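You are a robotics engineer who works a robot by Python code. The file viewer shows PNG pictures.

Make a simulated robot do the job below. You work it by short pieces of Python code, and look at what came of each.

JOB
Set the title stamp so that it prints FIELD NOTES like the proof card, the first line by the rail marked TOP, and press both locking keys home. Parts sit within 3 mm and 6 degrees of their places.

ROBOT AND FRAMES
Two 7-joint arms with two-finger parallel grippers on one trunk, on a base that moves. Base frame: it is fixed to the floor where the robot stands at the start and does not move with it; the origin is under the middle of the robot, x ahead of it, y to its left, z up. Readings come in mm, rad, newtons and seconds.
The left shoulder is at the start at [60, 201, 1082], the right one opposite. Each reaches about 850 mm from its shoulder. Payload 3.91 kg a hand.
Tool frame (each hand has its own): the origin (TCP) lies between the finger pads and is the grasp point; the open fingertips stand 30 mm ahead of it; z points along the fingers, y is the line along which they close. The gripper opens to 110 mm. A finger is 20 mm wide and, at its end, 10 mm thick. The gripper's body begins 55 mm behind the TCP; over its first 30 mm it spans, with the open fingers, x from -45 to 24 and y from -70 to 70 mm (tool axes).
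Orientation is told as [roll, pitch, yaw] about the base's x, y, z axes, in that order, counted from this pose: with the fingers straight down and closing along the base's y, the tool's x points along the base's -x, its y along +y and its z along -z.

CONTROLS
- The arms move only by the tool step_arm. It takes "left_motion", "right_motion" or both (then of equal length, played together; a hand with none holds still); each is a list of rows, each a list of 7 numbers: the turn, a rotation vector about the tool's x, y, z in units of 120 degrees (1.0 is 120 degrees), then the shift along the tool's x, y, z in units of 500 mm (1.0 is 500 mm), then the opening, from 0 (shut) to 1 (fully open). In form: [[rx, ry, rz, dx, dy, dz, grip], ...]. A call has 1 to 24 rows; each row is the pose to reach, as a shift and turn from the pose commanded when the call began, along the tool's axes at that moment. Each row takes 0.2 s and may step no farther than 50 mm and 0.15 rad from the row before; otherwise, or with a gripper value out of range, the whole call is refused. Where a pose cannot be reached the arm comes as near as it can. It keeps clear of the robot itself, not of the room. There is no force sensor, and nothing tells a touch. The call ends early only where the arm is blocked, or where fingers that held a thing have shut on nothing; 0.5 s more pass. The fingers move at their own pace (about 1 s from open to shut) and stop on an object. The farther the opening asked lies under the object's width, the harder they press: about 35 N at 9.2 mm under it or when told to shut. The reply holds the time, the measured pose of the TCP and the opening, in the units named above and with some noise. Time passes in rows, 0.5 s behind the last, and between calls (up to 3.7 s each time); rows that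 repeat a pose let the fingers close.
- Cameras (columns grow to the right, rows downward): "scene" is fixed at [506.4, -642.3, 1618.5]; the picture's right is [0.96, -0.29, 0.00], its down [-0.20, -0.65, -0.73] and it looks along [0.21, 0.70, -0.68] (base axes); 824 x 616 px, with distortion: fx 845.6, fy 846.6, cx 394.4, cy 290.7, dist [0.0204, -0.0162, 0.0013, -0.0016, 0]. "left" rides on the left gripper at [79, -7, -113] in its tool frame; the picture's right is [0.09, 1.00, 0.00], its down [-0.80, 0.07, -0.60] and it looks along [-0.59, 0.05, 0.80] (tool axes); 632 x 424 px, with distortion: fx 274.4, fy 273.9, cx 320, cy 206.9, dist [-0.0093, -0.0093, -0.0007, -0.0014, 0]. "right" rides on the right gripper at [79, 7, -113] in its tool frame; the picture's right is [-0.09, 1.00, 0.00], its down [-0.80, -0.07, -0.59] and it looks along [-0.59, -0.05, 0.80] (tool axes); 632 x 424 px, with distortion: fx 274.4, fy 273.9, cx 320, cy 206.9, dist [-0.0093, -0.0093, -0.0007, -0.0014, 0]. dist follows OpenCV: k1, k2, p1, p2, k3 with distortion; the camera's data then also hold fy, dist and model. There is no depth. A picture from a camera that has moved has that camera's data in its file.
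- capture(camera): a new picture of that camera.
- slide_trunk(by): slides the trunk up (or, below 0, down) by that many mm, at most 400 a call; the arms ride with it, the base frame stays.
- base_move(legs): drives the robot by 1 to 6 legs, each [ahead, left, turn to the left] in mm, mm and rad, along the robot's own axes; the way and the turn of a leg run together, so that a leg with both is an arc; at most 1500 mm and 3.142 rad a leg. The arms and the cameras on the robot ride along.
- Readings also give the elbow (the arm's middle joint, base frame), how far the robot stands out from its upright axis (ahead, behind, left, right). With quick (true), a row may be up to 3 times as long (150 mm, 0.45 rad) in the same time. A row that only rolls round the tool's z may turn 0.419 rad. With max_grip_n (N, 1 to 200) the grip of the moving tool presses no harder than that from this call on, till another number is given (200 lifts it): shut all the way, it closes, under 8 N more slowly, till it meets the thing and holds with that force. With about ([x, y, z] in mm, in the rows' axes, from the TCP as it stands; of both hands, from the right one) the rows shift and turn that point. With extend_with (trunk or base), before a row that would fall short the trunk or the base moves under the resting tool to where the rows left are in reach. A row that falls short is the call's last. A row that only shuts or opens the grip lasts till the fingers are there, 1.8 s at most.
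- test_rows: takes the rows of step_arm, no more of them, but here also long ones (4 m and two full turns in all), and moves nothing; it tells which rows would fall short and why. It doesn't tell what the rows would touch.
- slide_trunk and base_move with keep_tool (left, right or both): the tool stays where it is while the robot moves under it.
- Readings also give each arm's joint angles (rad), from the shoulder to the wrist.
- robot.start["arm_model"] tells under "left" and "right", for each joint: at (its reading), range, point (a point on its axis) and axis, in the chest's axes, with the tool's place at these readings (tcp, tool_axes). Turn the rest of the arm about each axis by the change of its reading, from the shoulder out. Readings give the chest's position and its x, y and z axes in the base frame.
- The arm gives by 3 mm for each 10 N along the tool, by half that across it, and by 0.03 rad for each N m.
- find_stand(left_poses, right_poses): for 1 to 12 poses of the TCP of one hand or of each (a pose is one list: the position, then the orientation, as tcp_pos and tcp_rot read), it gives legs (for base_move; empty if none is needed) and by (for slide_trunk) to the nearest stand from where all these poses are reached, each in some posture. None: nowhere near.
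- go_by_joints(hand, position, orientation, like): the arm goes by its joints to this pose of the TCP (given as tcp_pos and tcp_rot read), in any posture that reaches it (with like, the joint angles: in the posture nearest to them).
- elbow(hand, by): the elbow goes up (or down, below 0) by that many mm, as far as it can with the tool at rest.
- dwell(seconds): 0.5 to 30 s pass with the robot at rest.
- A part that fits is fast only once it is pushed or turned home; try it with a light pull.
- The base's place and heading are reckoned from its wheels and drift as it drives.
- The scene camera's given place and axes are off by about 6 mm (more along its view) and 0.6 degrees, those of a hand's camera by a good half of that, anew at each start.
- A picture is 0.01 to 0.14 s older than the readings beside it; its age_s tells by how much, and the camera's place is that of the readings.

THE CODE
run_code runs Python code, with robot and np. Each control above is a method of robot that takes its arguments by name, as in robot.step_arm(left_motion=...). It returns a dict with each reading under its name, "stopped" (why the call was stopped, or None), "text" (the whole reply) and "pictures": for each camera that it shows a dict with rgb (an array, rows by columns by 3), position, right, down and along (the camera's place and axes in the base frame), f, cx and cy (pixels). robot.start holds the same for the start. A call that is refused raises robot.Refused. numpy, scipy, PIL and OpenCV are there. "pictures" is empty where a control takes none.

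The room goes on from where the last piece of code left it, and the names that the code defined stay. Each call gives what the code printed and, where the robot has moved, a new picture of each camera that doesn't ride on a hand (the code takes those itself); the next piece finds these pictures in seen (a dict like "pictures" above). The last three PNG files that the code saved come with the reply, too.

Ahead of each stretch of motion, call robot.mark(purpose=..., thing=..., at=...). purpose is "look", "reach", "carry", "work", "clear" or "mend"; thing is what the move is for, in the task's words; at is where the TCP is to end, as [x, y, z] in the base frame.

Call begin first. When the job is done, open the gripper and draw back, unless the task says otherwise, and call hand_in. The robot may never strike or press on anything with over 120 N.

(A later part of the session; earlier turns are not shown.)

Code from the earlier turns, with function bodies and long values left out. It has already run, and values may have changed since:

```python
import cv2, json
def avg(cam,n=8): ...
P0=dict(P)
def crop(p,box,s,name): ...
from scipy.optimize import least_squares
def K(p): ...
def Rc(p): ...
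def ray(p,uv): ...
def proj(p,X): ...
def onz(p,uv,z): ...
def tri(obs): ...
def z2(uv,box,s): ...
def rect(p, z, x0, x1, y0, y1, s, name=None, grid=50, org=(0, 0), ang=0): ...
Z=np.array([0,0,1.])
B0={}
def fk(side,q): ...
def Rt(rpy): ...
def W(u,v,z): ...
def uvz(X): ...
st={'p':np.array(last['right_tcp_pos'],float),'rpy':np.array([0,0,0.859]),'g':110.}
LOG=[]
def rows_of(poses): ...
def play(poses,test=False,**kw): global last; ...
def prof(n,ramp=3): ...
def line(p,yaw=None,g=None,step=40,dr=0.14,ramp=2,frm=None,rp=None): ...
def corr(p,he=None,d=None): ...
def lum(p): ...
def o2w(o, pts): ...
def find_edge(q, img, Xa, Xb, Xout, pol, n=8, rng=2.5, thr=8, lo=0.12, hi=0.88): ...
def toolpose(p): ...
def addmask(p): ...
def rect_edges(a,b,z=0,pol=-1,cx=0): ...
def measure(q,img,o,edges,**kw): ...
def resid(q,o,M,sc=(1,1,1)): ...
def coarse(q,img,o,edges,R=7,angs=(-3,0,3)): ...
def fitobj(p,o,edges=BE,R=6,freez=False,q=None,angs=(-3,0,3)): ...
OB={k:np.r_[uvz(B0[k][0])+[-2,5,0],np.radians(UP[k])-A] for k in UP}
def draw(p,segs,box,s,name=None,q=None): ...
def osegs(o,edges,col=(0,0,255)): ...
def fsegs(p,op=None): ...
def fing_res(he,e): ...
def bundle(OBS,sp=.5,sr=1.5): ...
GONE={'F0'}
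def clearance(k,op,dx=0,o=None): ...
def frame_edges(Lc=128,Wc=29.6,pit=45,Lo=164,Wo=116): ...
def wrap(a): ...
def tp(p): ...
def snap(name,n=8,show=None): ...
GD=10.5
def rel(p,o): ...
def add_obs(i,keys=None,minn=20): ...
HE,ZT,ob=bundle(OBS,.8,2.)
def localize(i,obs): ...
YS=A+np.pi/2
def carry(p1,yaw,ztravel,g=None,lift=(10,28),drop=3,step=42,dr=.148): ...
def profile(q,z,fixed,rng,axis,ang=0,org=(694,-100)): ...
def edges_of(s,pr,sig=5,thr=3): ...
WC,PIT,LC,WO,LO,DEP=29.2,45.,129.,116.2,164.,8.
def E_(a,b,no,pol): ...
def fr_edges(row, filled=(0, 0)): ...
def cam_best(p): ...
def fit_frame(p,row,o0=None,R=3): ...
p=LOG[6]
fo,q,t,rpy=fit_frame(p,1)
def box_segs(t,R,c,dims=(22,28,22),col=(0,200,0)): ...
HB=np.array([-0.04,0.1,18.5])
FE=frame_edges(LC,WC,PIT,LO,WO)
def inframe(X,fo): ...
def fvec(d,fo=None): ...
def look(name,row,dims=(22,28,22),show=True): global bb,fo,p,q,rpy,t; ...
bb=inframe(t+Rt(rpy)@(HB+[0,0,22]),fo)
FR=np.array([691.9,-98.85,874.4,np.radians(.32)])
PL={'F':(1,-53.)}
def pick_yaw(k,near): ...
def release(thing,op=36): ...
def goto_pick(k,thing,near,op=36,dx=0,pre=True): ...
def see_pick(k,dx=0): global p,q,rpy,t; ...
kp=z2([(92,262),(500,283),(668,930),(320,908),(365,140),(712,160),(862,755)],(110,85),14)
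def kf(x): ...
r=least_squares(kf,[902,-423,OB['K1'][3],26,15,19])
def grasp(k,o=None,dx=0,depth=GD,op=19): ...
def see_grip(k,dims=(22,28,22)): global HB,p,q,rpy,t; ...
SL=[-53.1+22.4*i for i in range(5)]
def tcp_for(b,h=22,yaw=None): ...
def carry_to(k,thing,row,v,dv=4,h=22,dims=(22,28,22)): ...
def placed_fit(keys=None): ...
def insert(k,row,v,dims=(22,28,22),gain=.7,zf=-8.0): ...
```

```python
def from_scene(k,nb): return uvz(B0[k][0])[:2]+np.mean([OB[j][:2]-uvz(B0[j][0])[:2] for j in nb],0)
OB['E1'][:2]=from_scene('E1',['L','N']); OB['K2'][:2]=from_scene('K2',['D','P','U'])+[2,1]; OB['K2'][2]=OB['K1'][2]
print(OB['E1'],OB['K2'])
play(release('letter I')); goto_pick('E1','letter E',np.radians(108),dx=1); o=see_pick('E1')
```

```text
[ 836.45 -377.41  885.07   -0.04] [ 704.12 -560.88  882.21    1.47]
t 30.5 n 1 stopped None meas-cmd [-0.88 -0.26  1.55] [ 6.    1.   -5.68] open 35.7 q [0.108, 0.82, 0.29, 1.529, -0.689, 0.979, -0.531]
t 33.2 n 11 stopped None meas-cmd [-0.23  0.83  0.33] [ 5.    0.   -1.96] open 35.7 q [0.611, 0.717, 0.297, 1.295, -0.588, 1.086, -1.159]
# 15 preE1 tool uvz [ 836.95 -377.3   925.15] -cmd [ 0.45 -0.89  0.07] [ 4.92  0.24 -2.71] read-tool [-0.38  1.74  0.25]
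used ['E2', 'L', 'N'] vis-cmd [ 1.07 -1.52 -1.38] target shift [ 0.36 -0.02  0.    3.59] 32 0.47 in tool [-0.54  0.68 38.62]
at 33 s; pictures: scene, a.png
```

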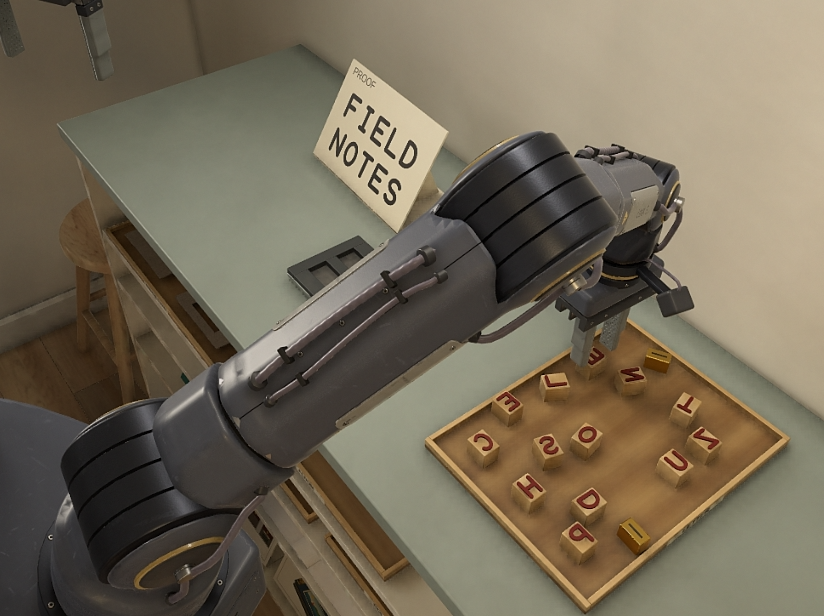

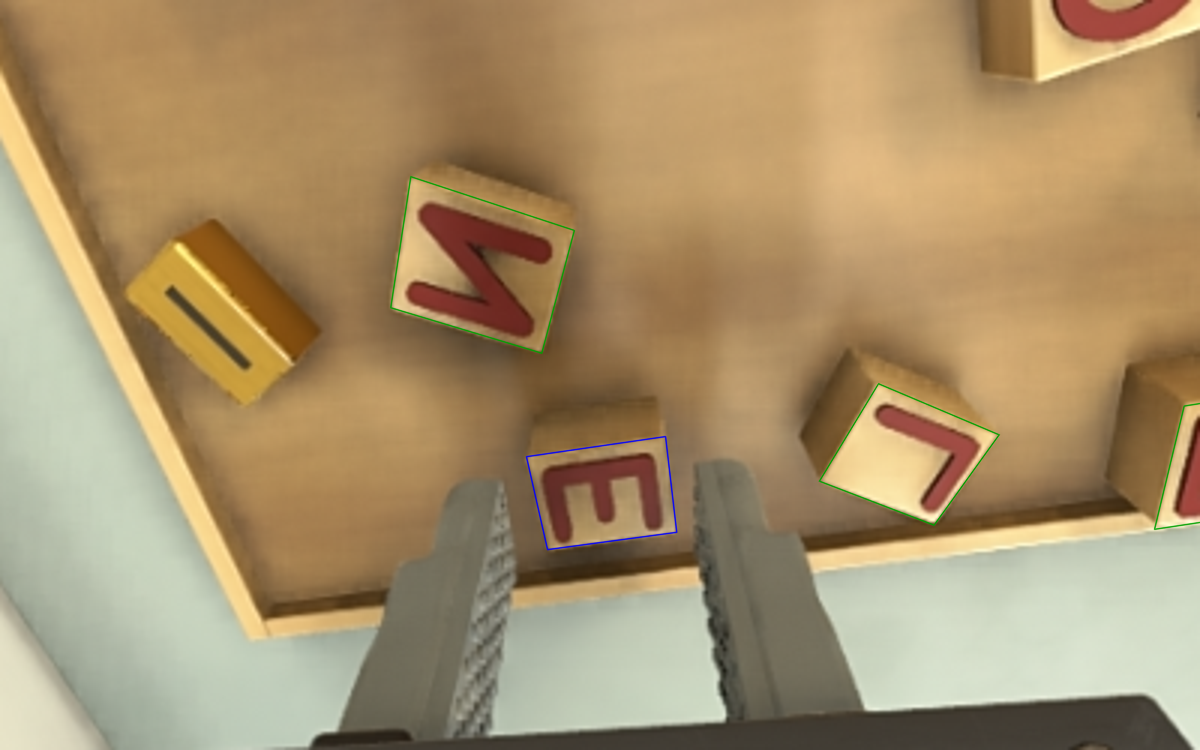

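```python
o[3]-=np.radians(.8); OB['E1']=o
grasp('E1',dx=.8); see_grip('E1')
```

```text
t 34.9 n 5 stopped None meas-cmd [-0.37  0.08 -0.9 ] [ 1.    7.   -5.63] open 27.0 q [0.616, 0.752, 0.29, 1.304, -0.613, 1.044, -1.189]
# 16 gripE1 tool uvz [ 835.59 -376.77  903.76] -cmd [-0.56 -1.06 -1.64] [ 3.59  5.34 -4.95] read-tool [0.24 1.27 0.74]
['E2', 'L', 'N'] expected in tool [-0.25  1.27 18.08]
at 35 s; pictures: scene, a.png
```

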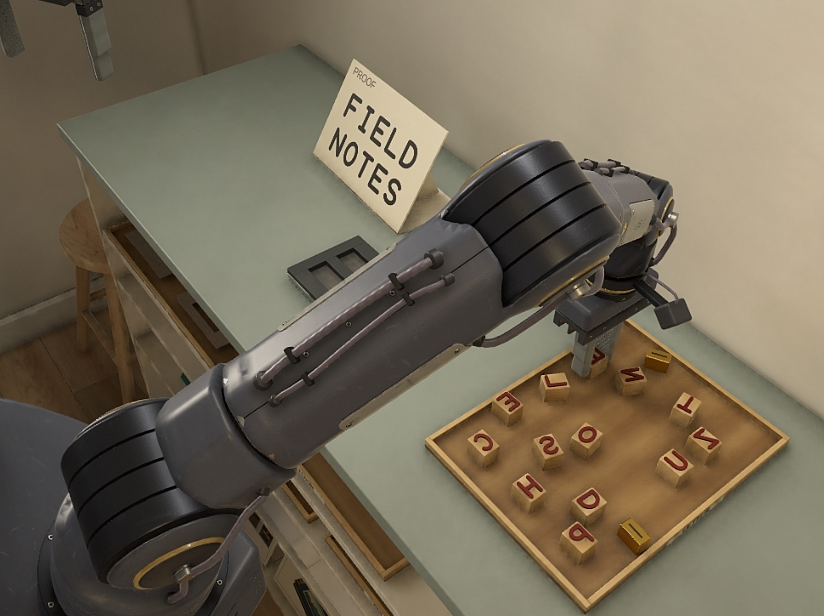

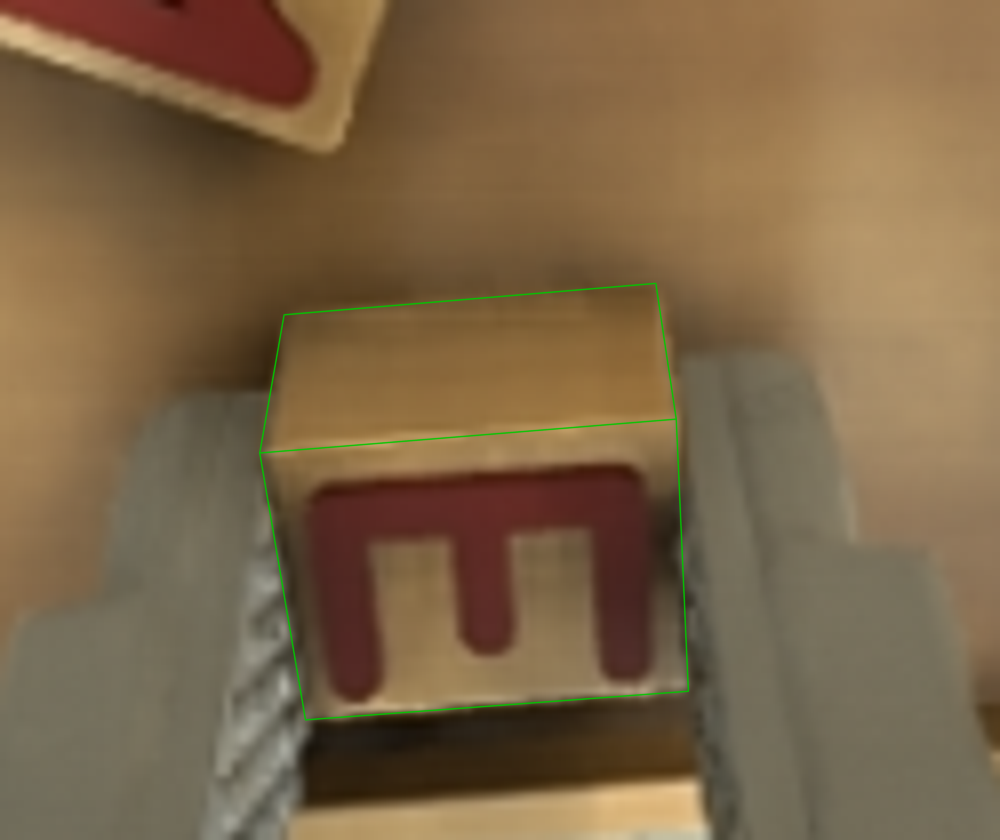

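```python
HB=np.array([.1,.1,18.3]); FR[0]=691.7
carry_to('E1','letter E',1,SL[2]); placed_fit()
```

```text
t 38.2 n 14 stopped None meas-cmd [ 1.94 -0.89  0.1 ] [ 4.   -3.   -2.68] open 27.0 q [0.056, 0.852, 0.295, 1.459, -0.675, 1.023, -0.513]
# 17 mouthE1 tool uvz [ 715.32 -106.13  917.2 ] -cmd [ 1.  -3.2 -0.5] [ 5.08 -1.78 -2.58] read-tool [0.51 1.69 0.6 ]
frame [691.6  -98.73 875.01] 0.16 88 0.26 {0: (8, -0.02), 1: (8, -0.08), 4: (8, 0.24), 5: (8, 0.2), 6: (8, 0.14), 7: (4, 0.1), 8: (3, 0.04), 9: (8, -0.04), 12: (8, -0.03), 13: (8, 0.43), 14: (4, 0.12), 15: (8, 0.35), 17: (4, 0.43), 18: (1, -0.6)}
part bottom in frame [23.26 -5.58  2.33] yaw err 0.01 tilt [ 5.61 -2.57]
   F [ 22.36 -53.91  14.  ] -0.3 32 0.21
   I [ 22.38 -31.24  14.  ] -0.0 32 0.51
at 38 s; pictures: scene, a.png
```

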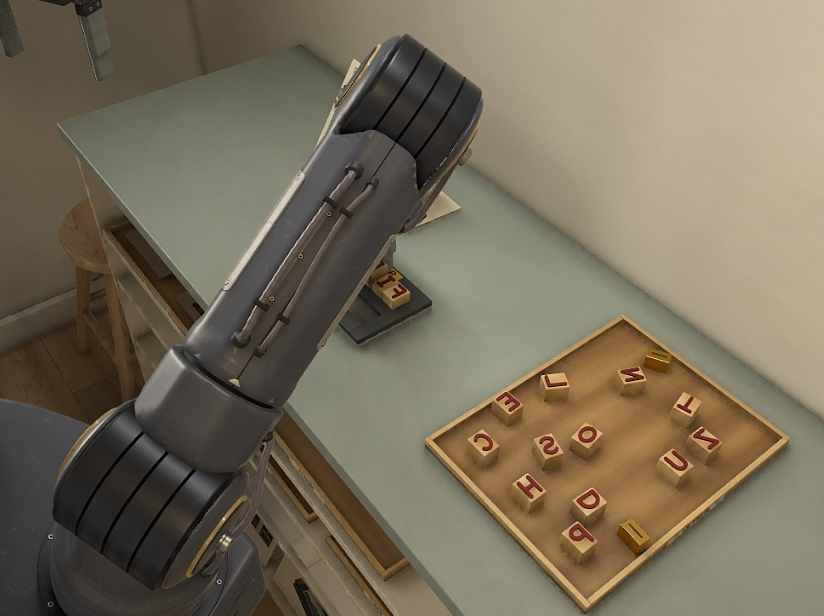

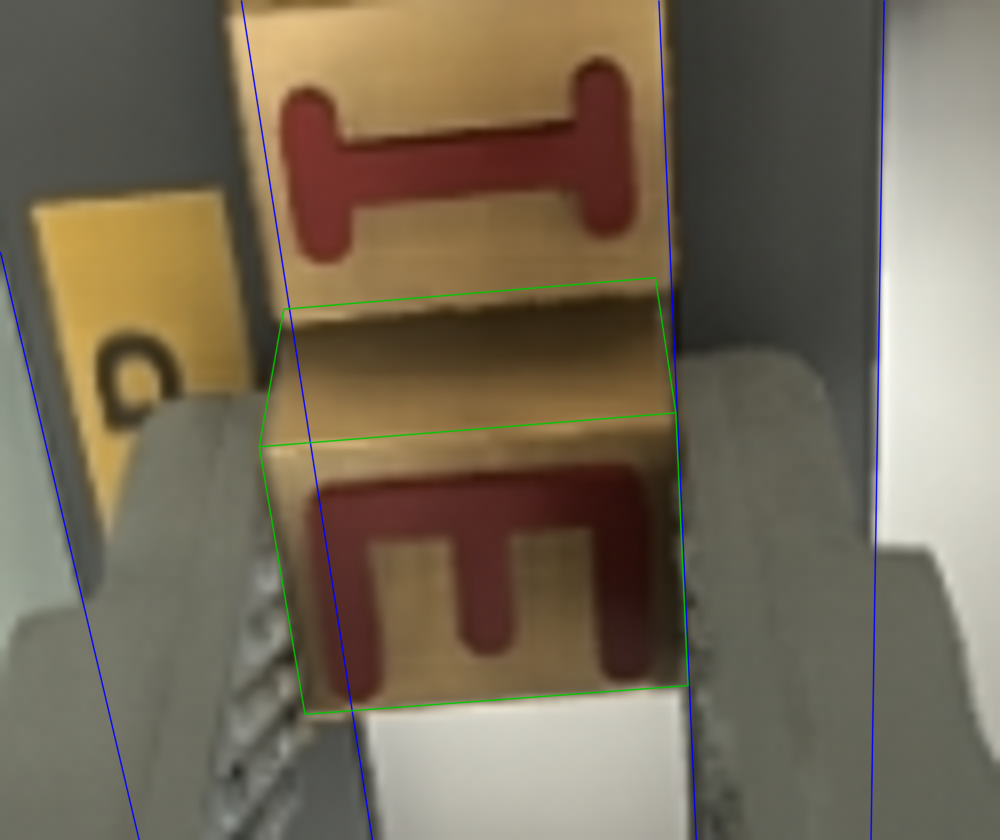

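```python
SL=[-53.4+22.35*i for i in range(5)]
ok=insert('E1',1,SL[2])
```

```text
t 39.1 n 3 stopped None meas-cmd [-0.13  0.47 -0.17] [ 2.   -3.   -2.62] open 27.0 q [0.054, 0.862, 0.291, 1.461, -0.679, 1.012, -0.506]
# 18 inE1 tool uvz [ 715.28 -103.42  912.88] -cmd [ 1.42 -0.49  0.52] [ 3.52 -2.69 -1.1 ] read-tool [-1.38  0.98 -0.68]
frame [691.47 -98.95 874.71] 0.19 85 0.35 {0: (8, 0.0), 1: (8, -0.13), 4: (8, 0.27), 5: (8, 0.24), 6: (8, 0.09), 7: (3, 0.3), 9: (8, -0.07), 12: (8, -0.07), 13: (8, 0.47), 14: (4, 0.08), 15: (8, 0.45), 17: (4, 0.48), 18: (2, -1.25)}
part bottom in frame [22.43 -3.91 -2.62] yaw err 0.0 tilt [ 3.77 -2.89]
t 40.0 n 3 stopped None meas-cmd [ 0.65  0.84 -0.18] [ 0.   -3.   -2.62] open 27.0 q [0.063, 0.86, 0.286, 1.48, -0.686, 0.991, -0.506]
# 19 seatE1 tool uvz [ 715.13 -108.33  906.52] -cmd [ 1.2  -0.62 -0.46] [-0.54 -4.13 -2.21] read-tool [-0.3   1.18  0.28]
frame [692.04 -98.83 874.15] 0.19 87 0.33 {0: (8, 0.01), 1: (7, -0.14), 4: (8, 0.2), 5: (8, 0.23), 6: (8, 0.16), 7: (1, 0.01), 8: (8, -0.01), 9: (8, -0.06), 12: (8, 0.03), 13: (8, 0.53), 14: (2, 0.06), 15: (8, 0.39), 17: (3, 0.39), 18: (2, -1.29)}
part bottom in frame [22.36 -8.8  -7.64] yaw err -0.02 tilt [ 1.04 -3.4 ]
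   I [ 22.37 -31.12  14.  ] 0.0 27 0.54
at 40 s; pictures: scene, a.png
```

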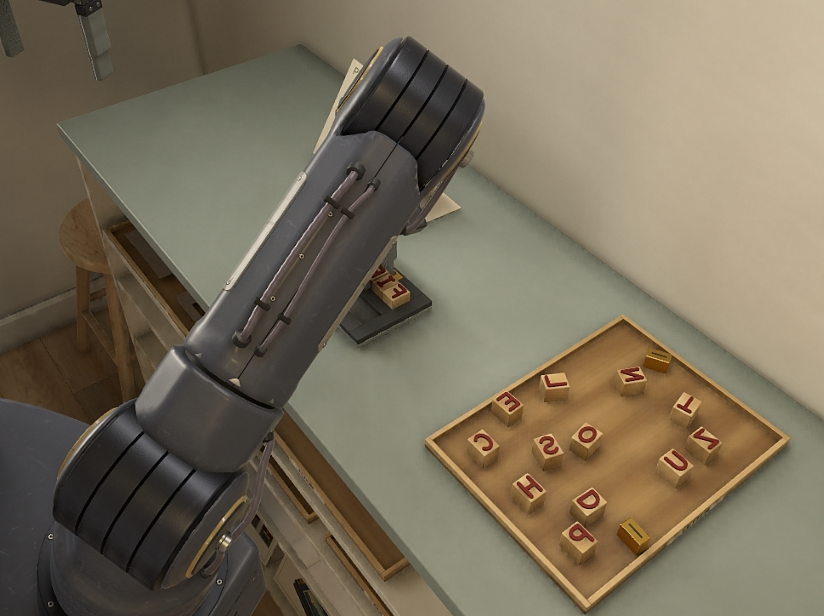

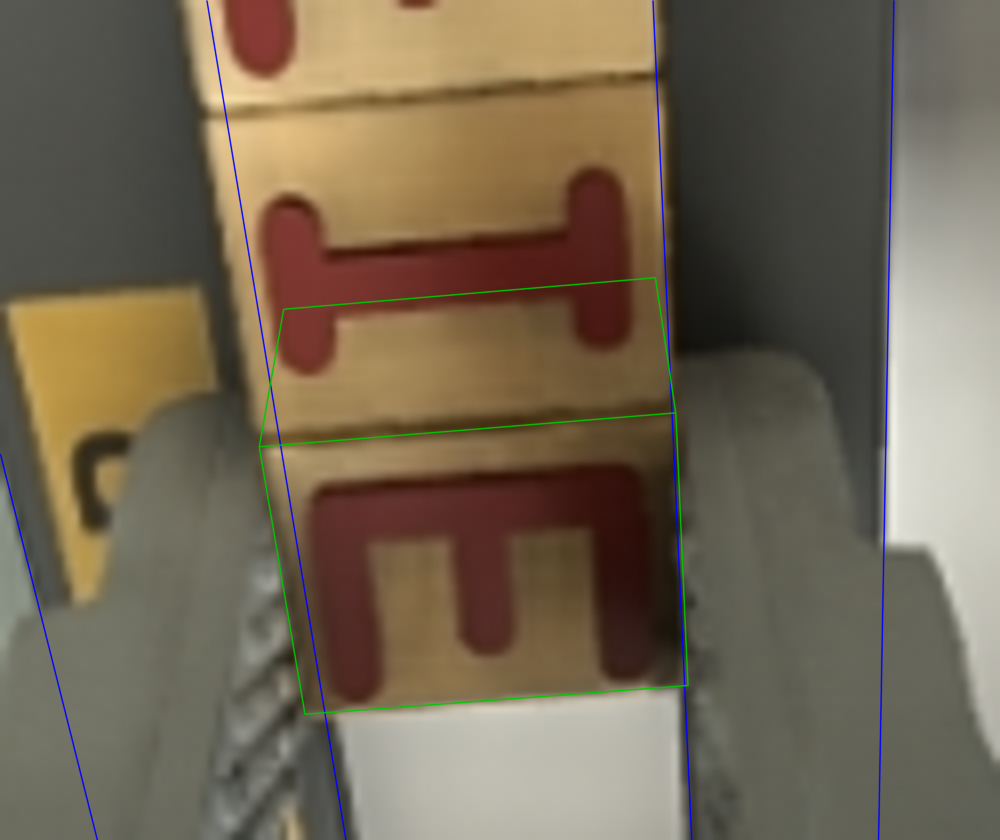

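```python
play(release('letter E')); goto_pick('L','letter L',np.radians(82),dx=1); o=see_pick('L')
```

```text
t 40.8 n 1 stopped None meas-cmd [-0.85  0.04 -0.38] [ 2.    0.   -1.62] open 35.9 q [0.059, 0.862, 0.284, 1.475, -0.686, 0.998, -0.506]
t 43.5 n 11 stopped None meas-cmd [-0.23 -0.82 -0.37] [ 7.   2.  -3.2] open 35.9 q [0.559, 0.565, 0.178, 1.573, -0.522, 0.937, -0.672]
# 20 preL tool uvz [ 775.06 -378.6   926.54] -cmd [-0.5  -1.74  1.46] [ 6.93  2.81 -3.8 ] read-tool [-0.    1.05 -1.84]
used ['E2', 'N', 'T'] vis-cmd [ 1.09 -2.24 -0.48] target shift [-0.07 -0.16  0.    0.41] 32 0.26 in tool [-0.41  1.82 39.52]
at 43 s; pictures: scene, a.png
```

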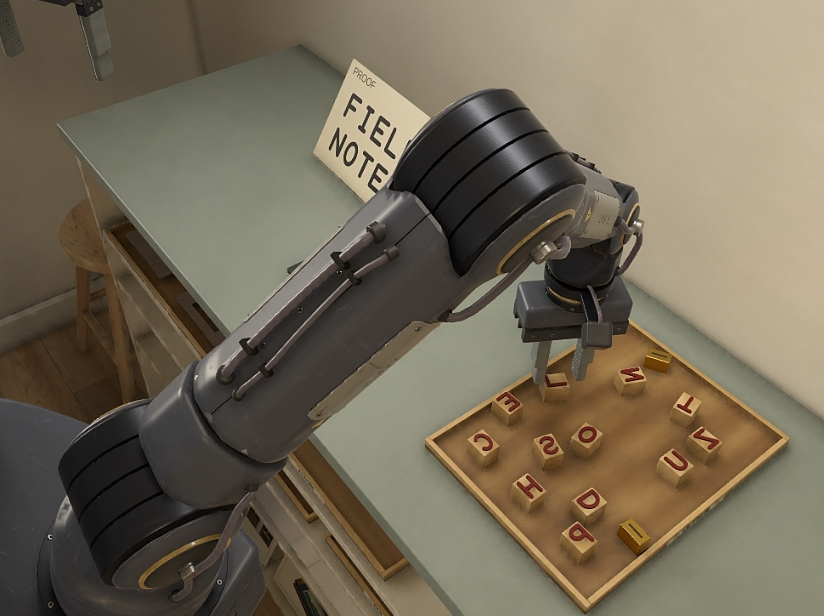

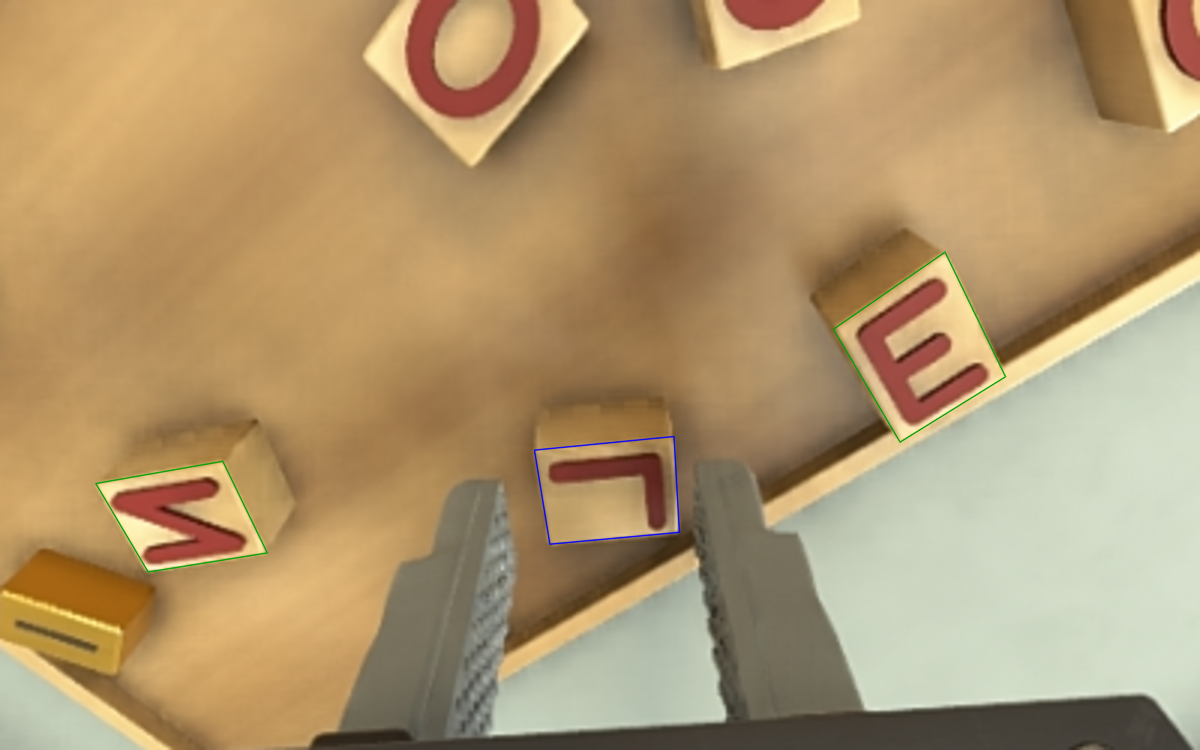

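```python
ed=edges_of(*profile(q,ZT-22,(660,690),(-375,-325),'v')); print(ed, uvz(q['position']))
ed=edges_of(*profile(q,ZT-22,(788,800),(-375,-325),'v')); print(ed)
```

```text
[(-352.4, -12), (-349.55, -15), (-345.3, 92), (-340.55, 6), (-339.25, -41), (-337.7, 3)] [ 731.9  -444.07 1038.72]
[(-369.35, 3), (-359.6, -11), (-351.25, -5), (-348.3, -7), (-344.05, 70), (-338.0, -17)]
at 43 s; pictures: none, as the robot has not moved
```

```python
grasp('L',dx=.8,depth=10); see_grip('L')
```

```text
t 45.5 n 5 stopped None meas-cmd [-0.12 -1.46  0.44] [ 7.    5.   -3.09] open 27.0 q [0.56, 0.6, 0.164, 1.587, -0.538, 0.89, -0.658]
# 21 gripL tool uvz [ 774.41 -378.91  905.92] -cmd [-0.4  -3.22  0.56] [ 7.9   4.17 -5.75] read-tool [-0.22  1.9  -0.12]
['E2', 'N', 'T'] expected in tool [-0.81  0.07 19.24]
at 46 s; pictures: scene, a.png
```

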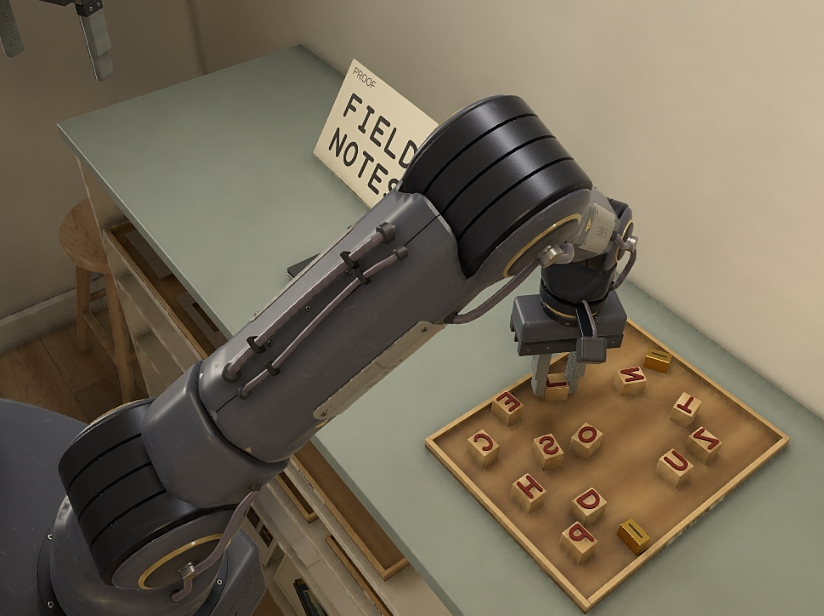

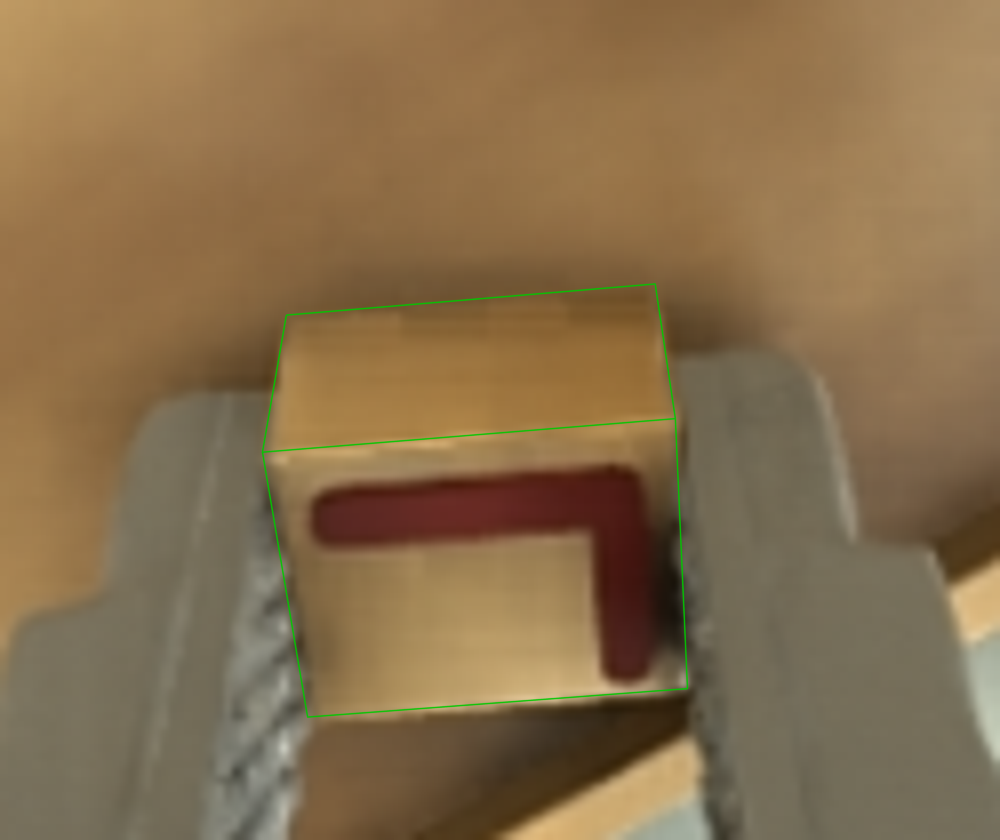

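```python
carry_to('L','letter L',1,SL[3]); placed_fit()
```

```text
t 48.8 n 14 stopped None meas-cmd [ 0.95 -0.79 -0.34] [ 1.   -4.   -3.68] open 27.0 q [0.03, 0.897, 0.316, 1.4, -0.689, 1.054, -0.483]
# 22 mouthL tool uvz [717.23 -82.87 917.14] -cmd [ 3.03 -0.99 -1.5 ] [ 0.82 -0.61 -4.26] read-tool [-2.41 -0.08  1.16]
frame [691.54 -99.69 875.11] 0.05 92 0.27 {0: (5, 0.2), 1: (8, -0.06), 2: (5, -0.14), 4: (3, 0.34), 5: (8, 0.23), 6: (8, 0.16), 7: (8, 0.13), 10: (2, 0.1), 11: (6, -0.03), 12: (8, 0.1), 13: (7, 0.42), 14: (8, 0.04), 15: (8, 0.39), 17: (8, 0.38)}
part bottom in frame [23.37 18.04  1.84] yaw err 0.05 tilt [ 2.17 -2.82]
   F [ 22.27 -53.31  14.  ] -0.1 24 0.12
   I [ 22.34 -30.64  14.  ] 0.3 32 0.72
   E1 [22.26 -8.47 14.  ] 0.1 32 0.44
at 49 s; pictures: scene, a.png
```

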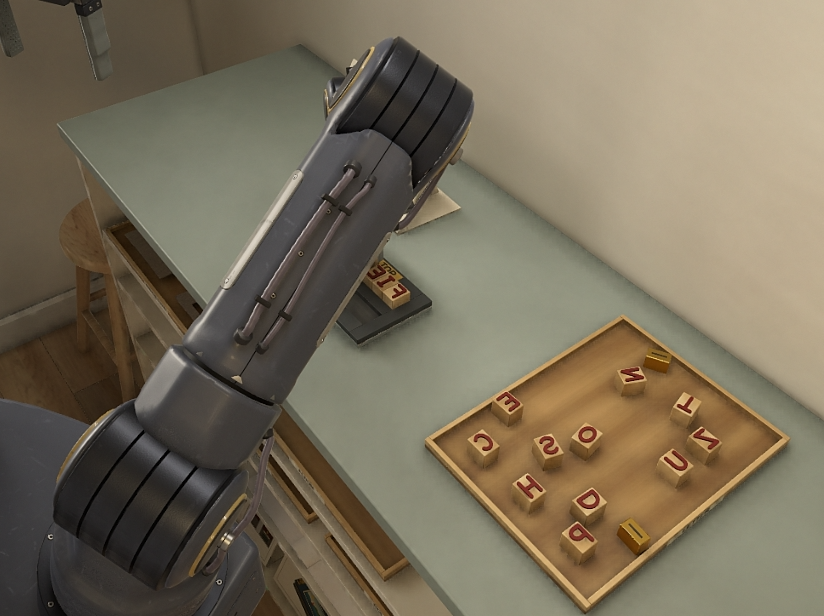

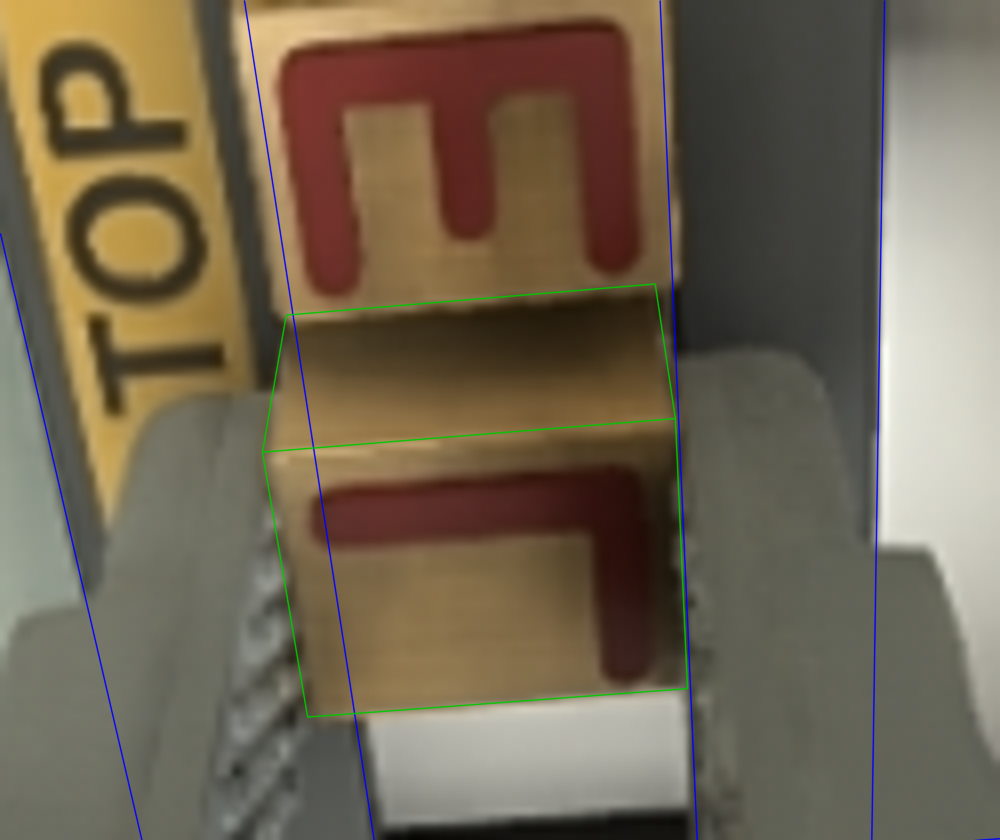

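```python
ok=insert('L',1,13.85,gain=.85)
```

```text
t 49.7 n 3 stopped None meas-cmd [ 0.66  0.04 -0.7 ] [ 1.   -4.   -3.18] open 27.0 q [0.03, 0.902, 0.312, 1.405, -0.693, 1.044, -0.48]
# 23 inL tool uvz [715.85 -83.14 912.69] -cmd [ 2.3  -1.26 -1.12] [ 0.85 -2.47 -2.09] read-tool [-1.67  1.07  0.41]
frame [ 691.96 -117.09  874.32] 0.09 82 0.36 {0: (1, 1.09), 1: (8, -0.03), 2: (8, -0.13), 5: (8, 0.34), 6: (8, 0.26), 7: (8, 0.07), 10: (2, 0.16), 11: (4, -0.0), 12: (4, 0.11), 13: (4, 0.5), 14: (8, -0.09), 15: (8, 0.39), 16: (3, 0.2), 17: (8, 0.43)}
part bottom in frame [22.2  35.79 -2.29] yaw err 0.04 tilt [ 2.18 -3.47]
t 51.6 n 7 stopped None meas-cmd [-2.3   7.12  4.6 ] [ -3.   -22.    -1.18] open 27.0 q [0.065, 0.867, 0.312, 1.463, -0.693, 1.0, -0.494]
# 24 seatL tool uvz [715.72 -96.98 912.16] -cmd [1.9  6.84 4.06] [ -1.7  -19.65  -0.56] read-tool [-1.59  0.64  0.54]
frame [ 691.55 -124.51  873.76] -0.78 80 0.29 {0: (3, 0.2), 1: (8, -0.08), 2: (6, -0.09), 4: (1, 0.36), 5: (8, 0.35), 6: (8, 0.18), 7: (8, 0.09), 10: (2, -0.0), 12: (6, 0.13), 13: (6, 0.45), 14: (7, 0.06), 15: (8, 0.41), 16: (1, 0.17), 17: (8, 0.43)}
part bottom in frame [22.37 27.41 -4.  ] yaw err 1.01 tilt [ -1.31 -21.18]
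   I [22.33  8.7  14.  ] 0.7 14 0.1
   E1 [22.48 -9.03 14.  ] 0.2 16 0.19
at 52 s; pictures: scene, a.png
```

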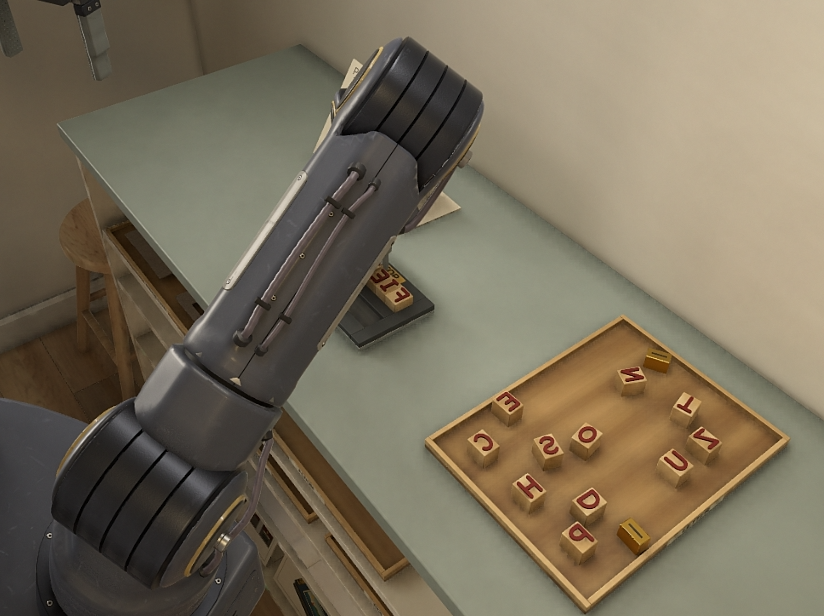

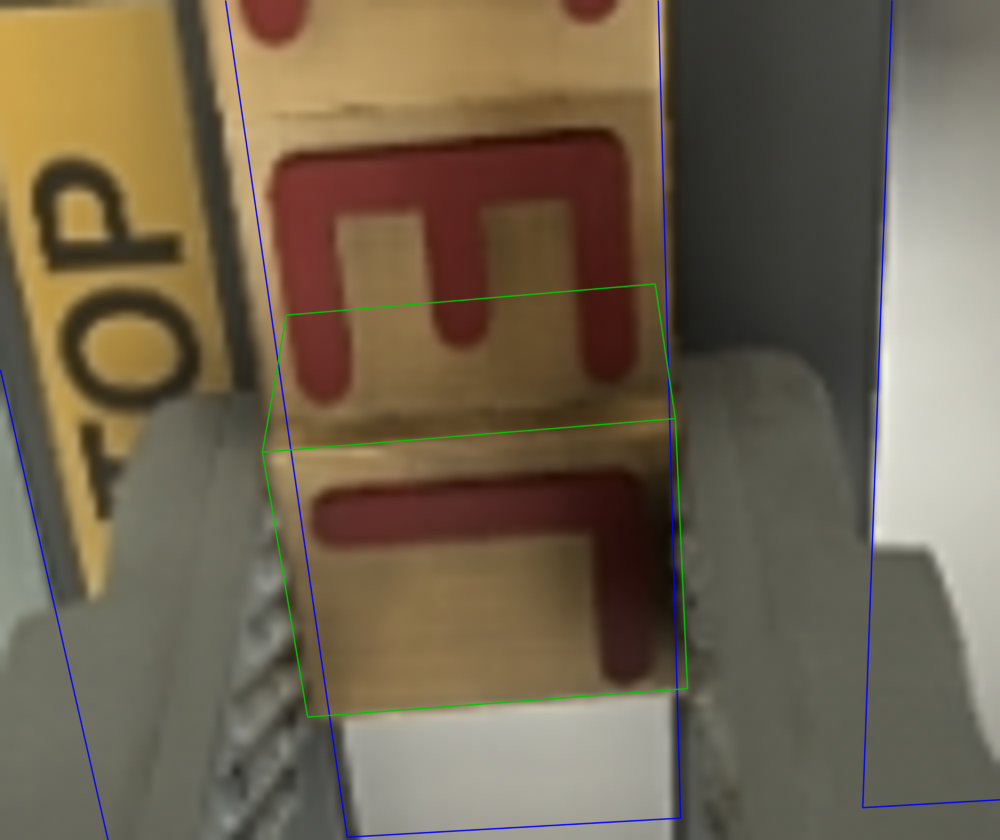

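```python
crop(p,(170,0,510,250),4,'a.png')
sc=avg('scene'); crop(sc,(335,245,445,360),10,'b.png')
print(edges_of(*profile(q,874.5,(660,678),(-200,-10),'v')))
print(edges_of(*profile(cam_best(LOG[22])[0],874.5,(660,678),(-200,-10),'v')))
print(edges_of(*profile(cam_best(LOG[23])[0],874.5,(660,678),(-200,-10),'v')))
print(uvz(t),uvz(st['p']))
```

```text
[(-176.5, 66), (-173.35, 18), (-172.6, -59), (-170.8, 38), (-122.15, 5), (-51.4, -22), (-43.95, 14), (-32.6, -22)]
[(-160.65, 119), (-131.15, -3), (-106.8, 7), (-44.55, -6), (-40.85, -39), (-38.85, 3), (-34.55, 23), (-17.05, 11), (-10.75, -27)]
[(-160.4, 122), (-135.3, -3), (-104.75, 5), (-47.05, -5), (-41.7, -28), (-35.1, 19), (-18.05, 7), (-15.1, -31)]
[714.34 -99.09 910.98] [ 713.82 -103.82  908.1 ]
at 52 s; pictures: a.png, b.png
```

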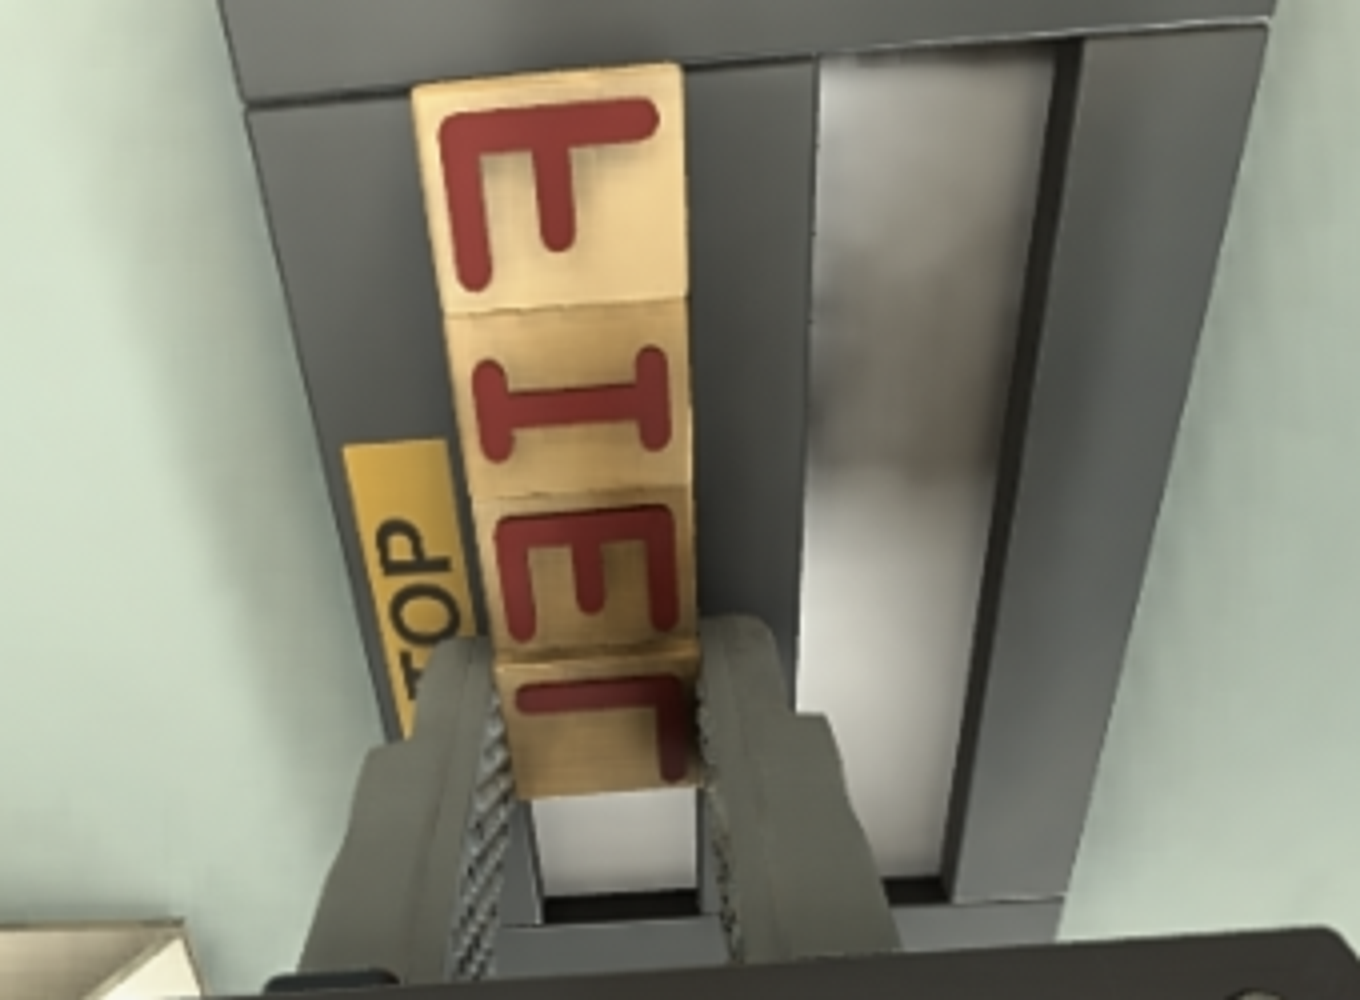

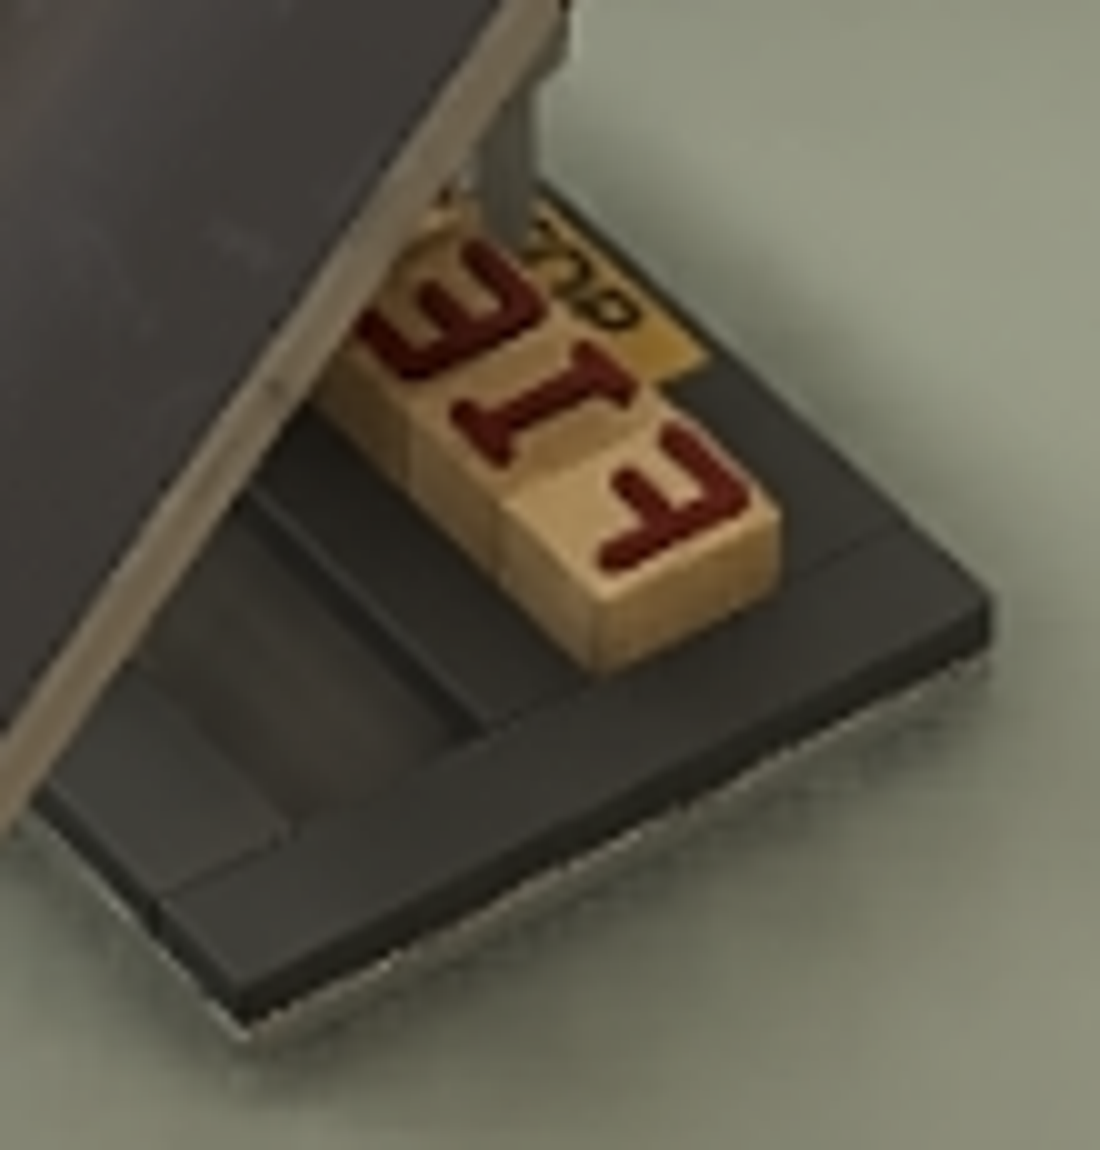

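```python
for i in (12,14,17,19):
    f_,q_,t_,r_=fit_frame(LOG[i],1)
    e=edges_of(*profile(q_,f_[2],(f_[0]+47,f_[0]+54),(f_[1]-35,f_[1]-20),'v',f_[3],f_[:2]),thr=15); print([(round(a-f_[1],2),b) for a,b in e])
q_=cam_best(LOG[22])[0]; print(edges_of(*profile(q_,875,(736,740),(-140,-60),'v'),thr=15), edges_of(*profile(q_,875,(705,722),(-60,-10),'v'),thr=8))
print(edges_of(*profile(P0['scene'],874,(744,745.5),(-135,-65),'v'),thr=10))
```

```text
frame [691.9 -98.2 874.7] 0.27 76 0.27 {0: (8, 0.01), 1: (4, -0.12), 4: (8, 0.17), 5: (8, 0.19), 6: (8, 0.1), 8: (8, 0.04), 9: (8, -0.04), 12: (8, 0.2), 13: (8, 0.49), 15: (8, 0.39)}
[(np.float64(-25.45), 16)]
frame [691.62 -98.87 874.33] 0.25 68 0.31 {0: (8, -0.06), 1: (1, -0.27), 4: (8, 0.15), 5: (8, 0.22), 6: (5, 0.14), 8: (7, 0.11), 9: (8, -0.07), 12: (6, 0.02), 13: (8, 0.39), 15: (8, 0.4), 18: (1, 1.5)}
[]
frame [691.6  -98.73 875.01] 0.16 88 0.26 {0: (8, -0.02), 1: (8, -0.08), 4: (8, 0.24), 5: (8, 0.2), 6: (8, 0.14), 7: (4, 0.1), 8: (3, 0.04), 9: (8, -0.04), 12: (8, -0.03), 13: (8, 0.43), 14: (4, 0.12), 15: (8, 0.35), 17: (4, 0.43), 18: (1, -0.6)}
[(np.float64(-25.5), 75)]
frame [692.04 -98.83 874.15] 0.19 87 0.33 {0: (8, 0.01), 1: (7, -0.14), 4: (8, 0.2), 5: (8, 0.23), 6: (8, 0.16), 7: (1, 0.01), 8: (8, -0.01), 9: (8, -0.06), 12: (8, 0.03), 13: (8, 0.53), 14: (2, 0.06), 15: (8, 0.39), 17: (3, 0.39), 18: (2, -1.29)}
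[(np.float64(-25.55), 65)]
[(-124.6, 78), (-113.25, -26), (-107.75, -62), (-105.5, 77), (-103.7, -73), (-101.3, 62), (-96.05, -51), (-93.9, 51), (-89.95, -62), (-87.55, 57), (-85.8, -15)] [(-54.0, 61), (-41.35, -76), (-35.1, 40), (-17.6, 43), (-11.0, -58)]
[(-125.8, 30), (-108.9, -25), (-106.6, 32), (-103.75, -19), (-100.9, -29), (-99.3, 22), (-96.95, 29), (-91.35, -41), (-89.5, 25), (-75.0, -44)]
at 52 s; pictures: none, as the robot has not moved
```

```python
def fr_edges(row):
    ed=[]
    for s in(1,-1):
        for y0,y1 in((-82,-41),(-41,0),(0,41),(41,82)): ed.append(E_((s*WO/2,y0,0),(s*WO/2,y1,0),(s,0,0),1))
    ed+=[E_((-58,-82,0),(0,-82,0),(0,-1,0),-1),E_((58,-82,0),(0,-82,0),(0,-1,0),-1)]           #8,9
    ed+=[E_((-58,81.5,0),(0,81.5,0),(0,1,0),1),E_((58,81.5,0),(0,81.5,0),(0,1,0),1)]           #10,11
    ed+=[E_((42,-25.5,0),(55,-25.5,0),(0,1,0),1),E_((42,25.1,0),(55,25.1,0),(0,1,0),-1)]       #12,13
    ed+=[E_((10,64.1,0),(35,64.1,0),(0,1,0),1),E_((-10,64.1,0),(-35,64.1,0),(0,1,0),1)]        #14,15
    if row==1 and 'N' not in PL:
        for y0,y1 in((-64,-20),(-20,22),(22,60)):
            ed.append(E_((-PIT/2+WC/2,y0,0),(-PIT/2+WC/2,y1,0),(-1,0,0),1)); ed.append(E_((-PIT/2-WC/2-.2,y0,0),(-PIT/2-WC/2-.2,y1,0),(1,0,0),-1))
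    return ed
def hullmask(m,q,X,dil=2):
    mm=np.zeros_like(m); cv2.fillConvexPoly(mm,cv2.convexHull(proj(q,X).round().astype(np.int32)),1); return m|cv2.dilate(mm,np.ones((2*dil+1,)*2,np.uint8))
HELD=(22,28,22)
def fit_frame(p,row,o0=None,R=2):
    q,t,rpy=cam_best(p); ed=fr_edges(row); o0=FR if o0 is None else o0; m=p['mask'].copy(); Rr=Rt(rpy)
    if HELD: m=hullmask(m,q,[t+Rr@(HB+[x*HELD[0]/2,y*HELD[1]/2,z]) for x in(-1,1) for y in(-1,1) for z in(0,HELD[2])])
    for k,(rw,v) in PL.items():
        w,h=(8,11) if k[0]=='K' else (11,14)
        m=hullmask(m,q,o2w(o0,[[rw*22.5+x*14,v+y*w,z] for x in(-1,1) for y in(-1,1) for z in(0,h)]),3)
    q['mask']=m; img=lum(p); o=coarse(q,img,o0,ed,R,(0,)); camv=inframe(q['position'],o0)[1]
    for it in range(2):
        M=measure(q,img,o,ed,rng=1.8,thr=6)
        if camv>-105: M=M[(M[:,7]!=8)&(M[:,7]!=9)]
        def f(x):
            r=resid(q,x,M)/.3; return np.r_[np.sign(r)*np.sqrt(2*(np.sqrt(1+r*r)-1))*.6,(x-o0)/[3,3,.8,.02]]
        o=least_squares(f,o,x_scale=[1,1,1,.02]).x
    r=resid(q,o,M); nv=int(((M[:,7]>=8)&(M[:,7]<=15)).sum())
    print('frame',o[:3],np.degrees(o[3]).round(2),len(M),'nv',nv,round(np.sqrt(np.mean(r*r)),2),{int(k):(int((M[:,7]==k).sum()),float(r[M[:,7]==k].mean().round(2))) for k in np.unique(M[:,7]) if 8<=k<=15})
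    global FITOK; FITOK=nv>=5 and np.abs(o-o0)[:3].max()<2.2
    if not FITOK: print('FIT DOUBTFUL')
    return o,q,t,rpy
del PL['L']
for i in (19,22,23): f_=fit_frame(LOG[i],1)
p=LOG[24]; p['cp']=p['tcp']
fo,q,t,rpy=fit_frame(p,1,np.array([691.7,-106,874.6,np.radians(-.8)]),R=4)
bb=inframe(t+Rt(rpy)@(HB+[0,0,22]),fo); print(bb); placed_fit()
draw(p,osegs(fo,FE)+box_segs(t,Rt(rpy),HB),(170,0,510,250),4,'a.png',q=q)
```

```text
frame [692.06 -98.84 874.09] 0.19 78 nv 8 0.16 {12: (8, 0.0)}
frame [691.56 -99.15 875.03] 0.07 108 nv 24 0.15 {10: (2, 0.05), 11: (6, -0.05), 12: (8, -0.04), 14: (8, 0.1)}
frame [691.96 -99.09 874.24] 0.1 99 nv 16 0.17 {12: (8, -0.02), 14: (8, 0.04)}
frame [ 691.89 -105.47  875.26] -0.74 98 nv 16 0.18 {12: (8, 0.04), 14: (8, -0.07)}
[22.37 10.97 -3.88]
at 52 s; pictures: a.png
```

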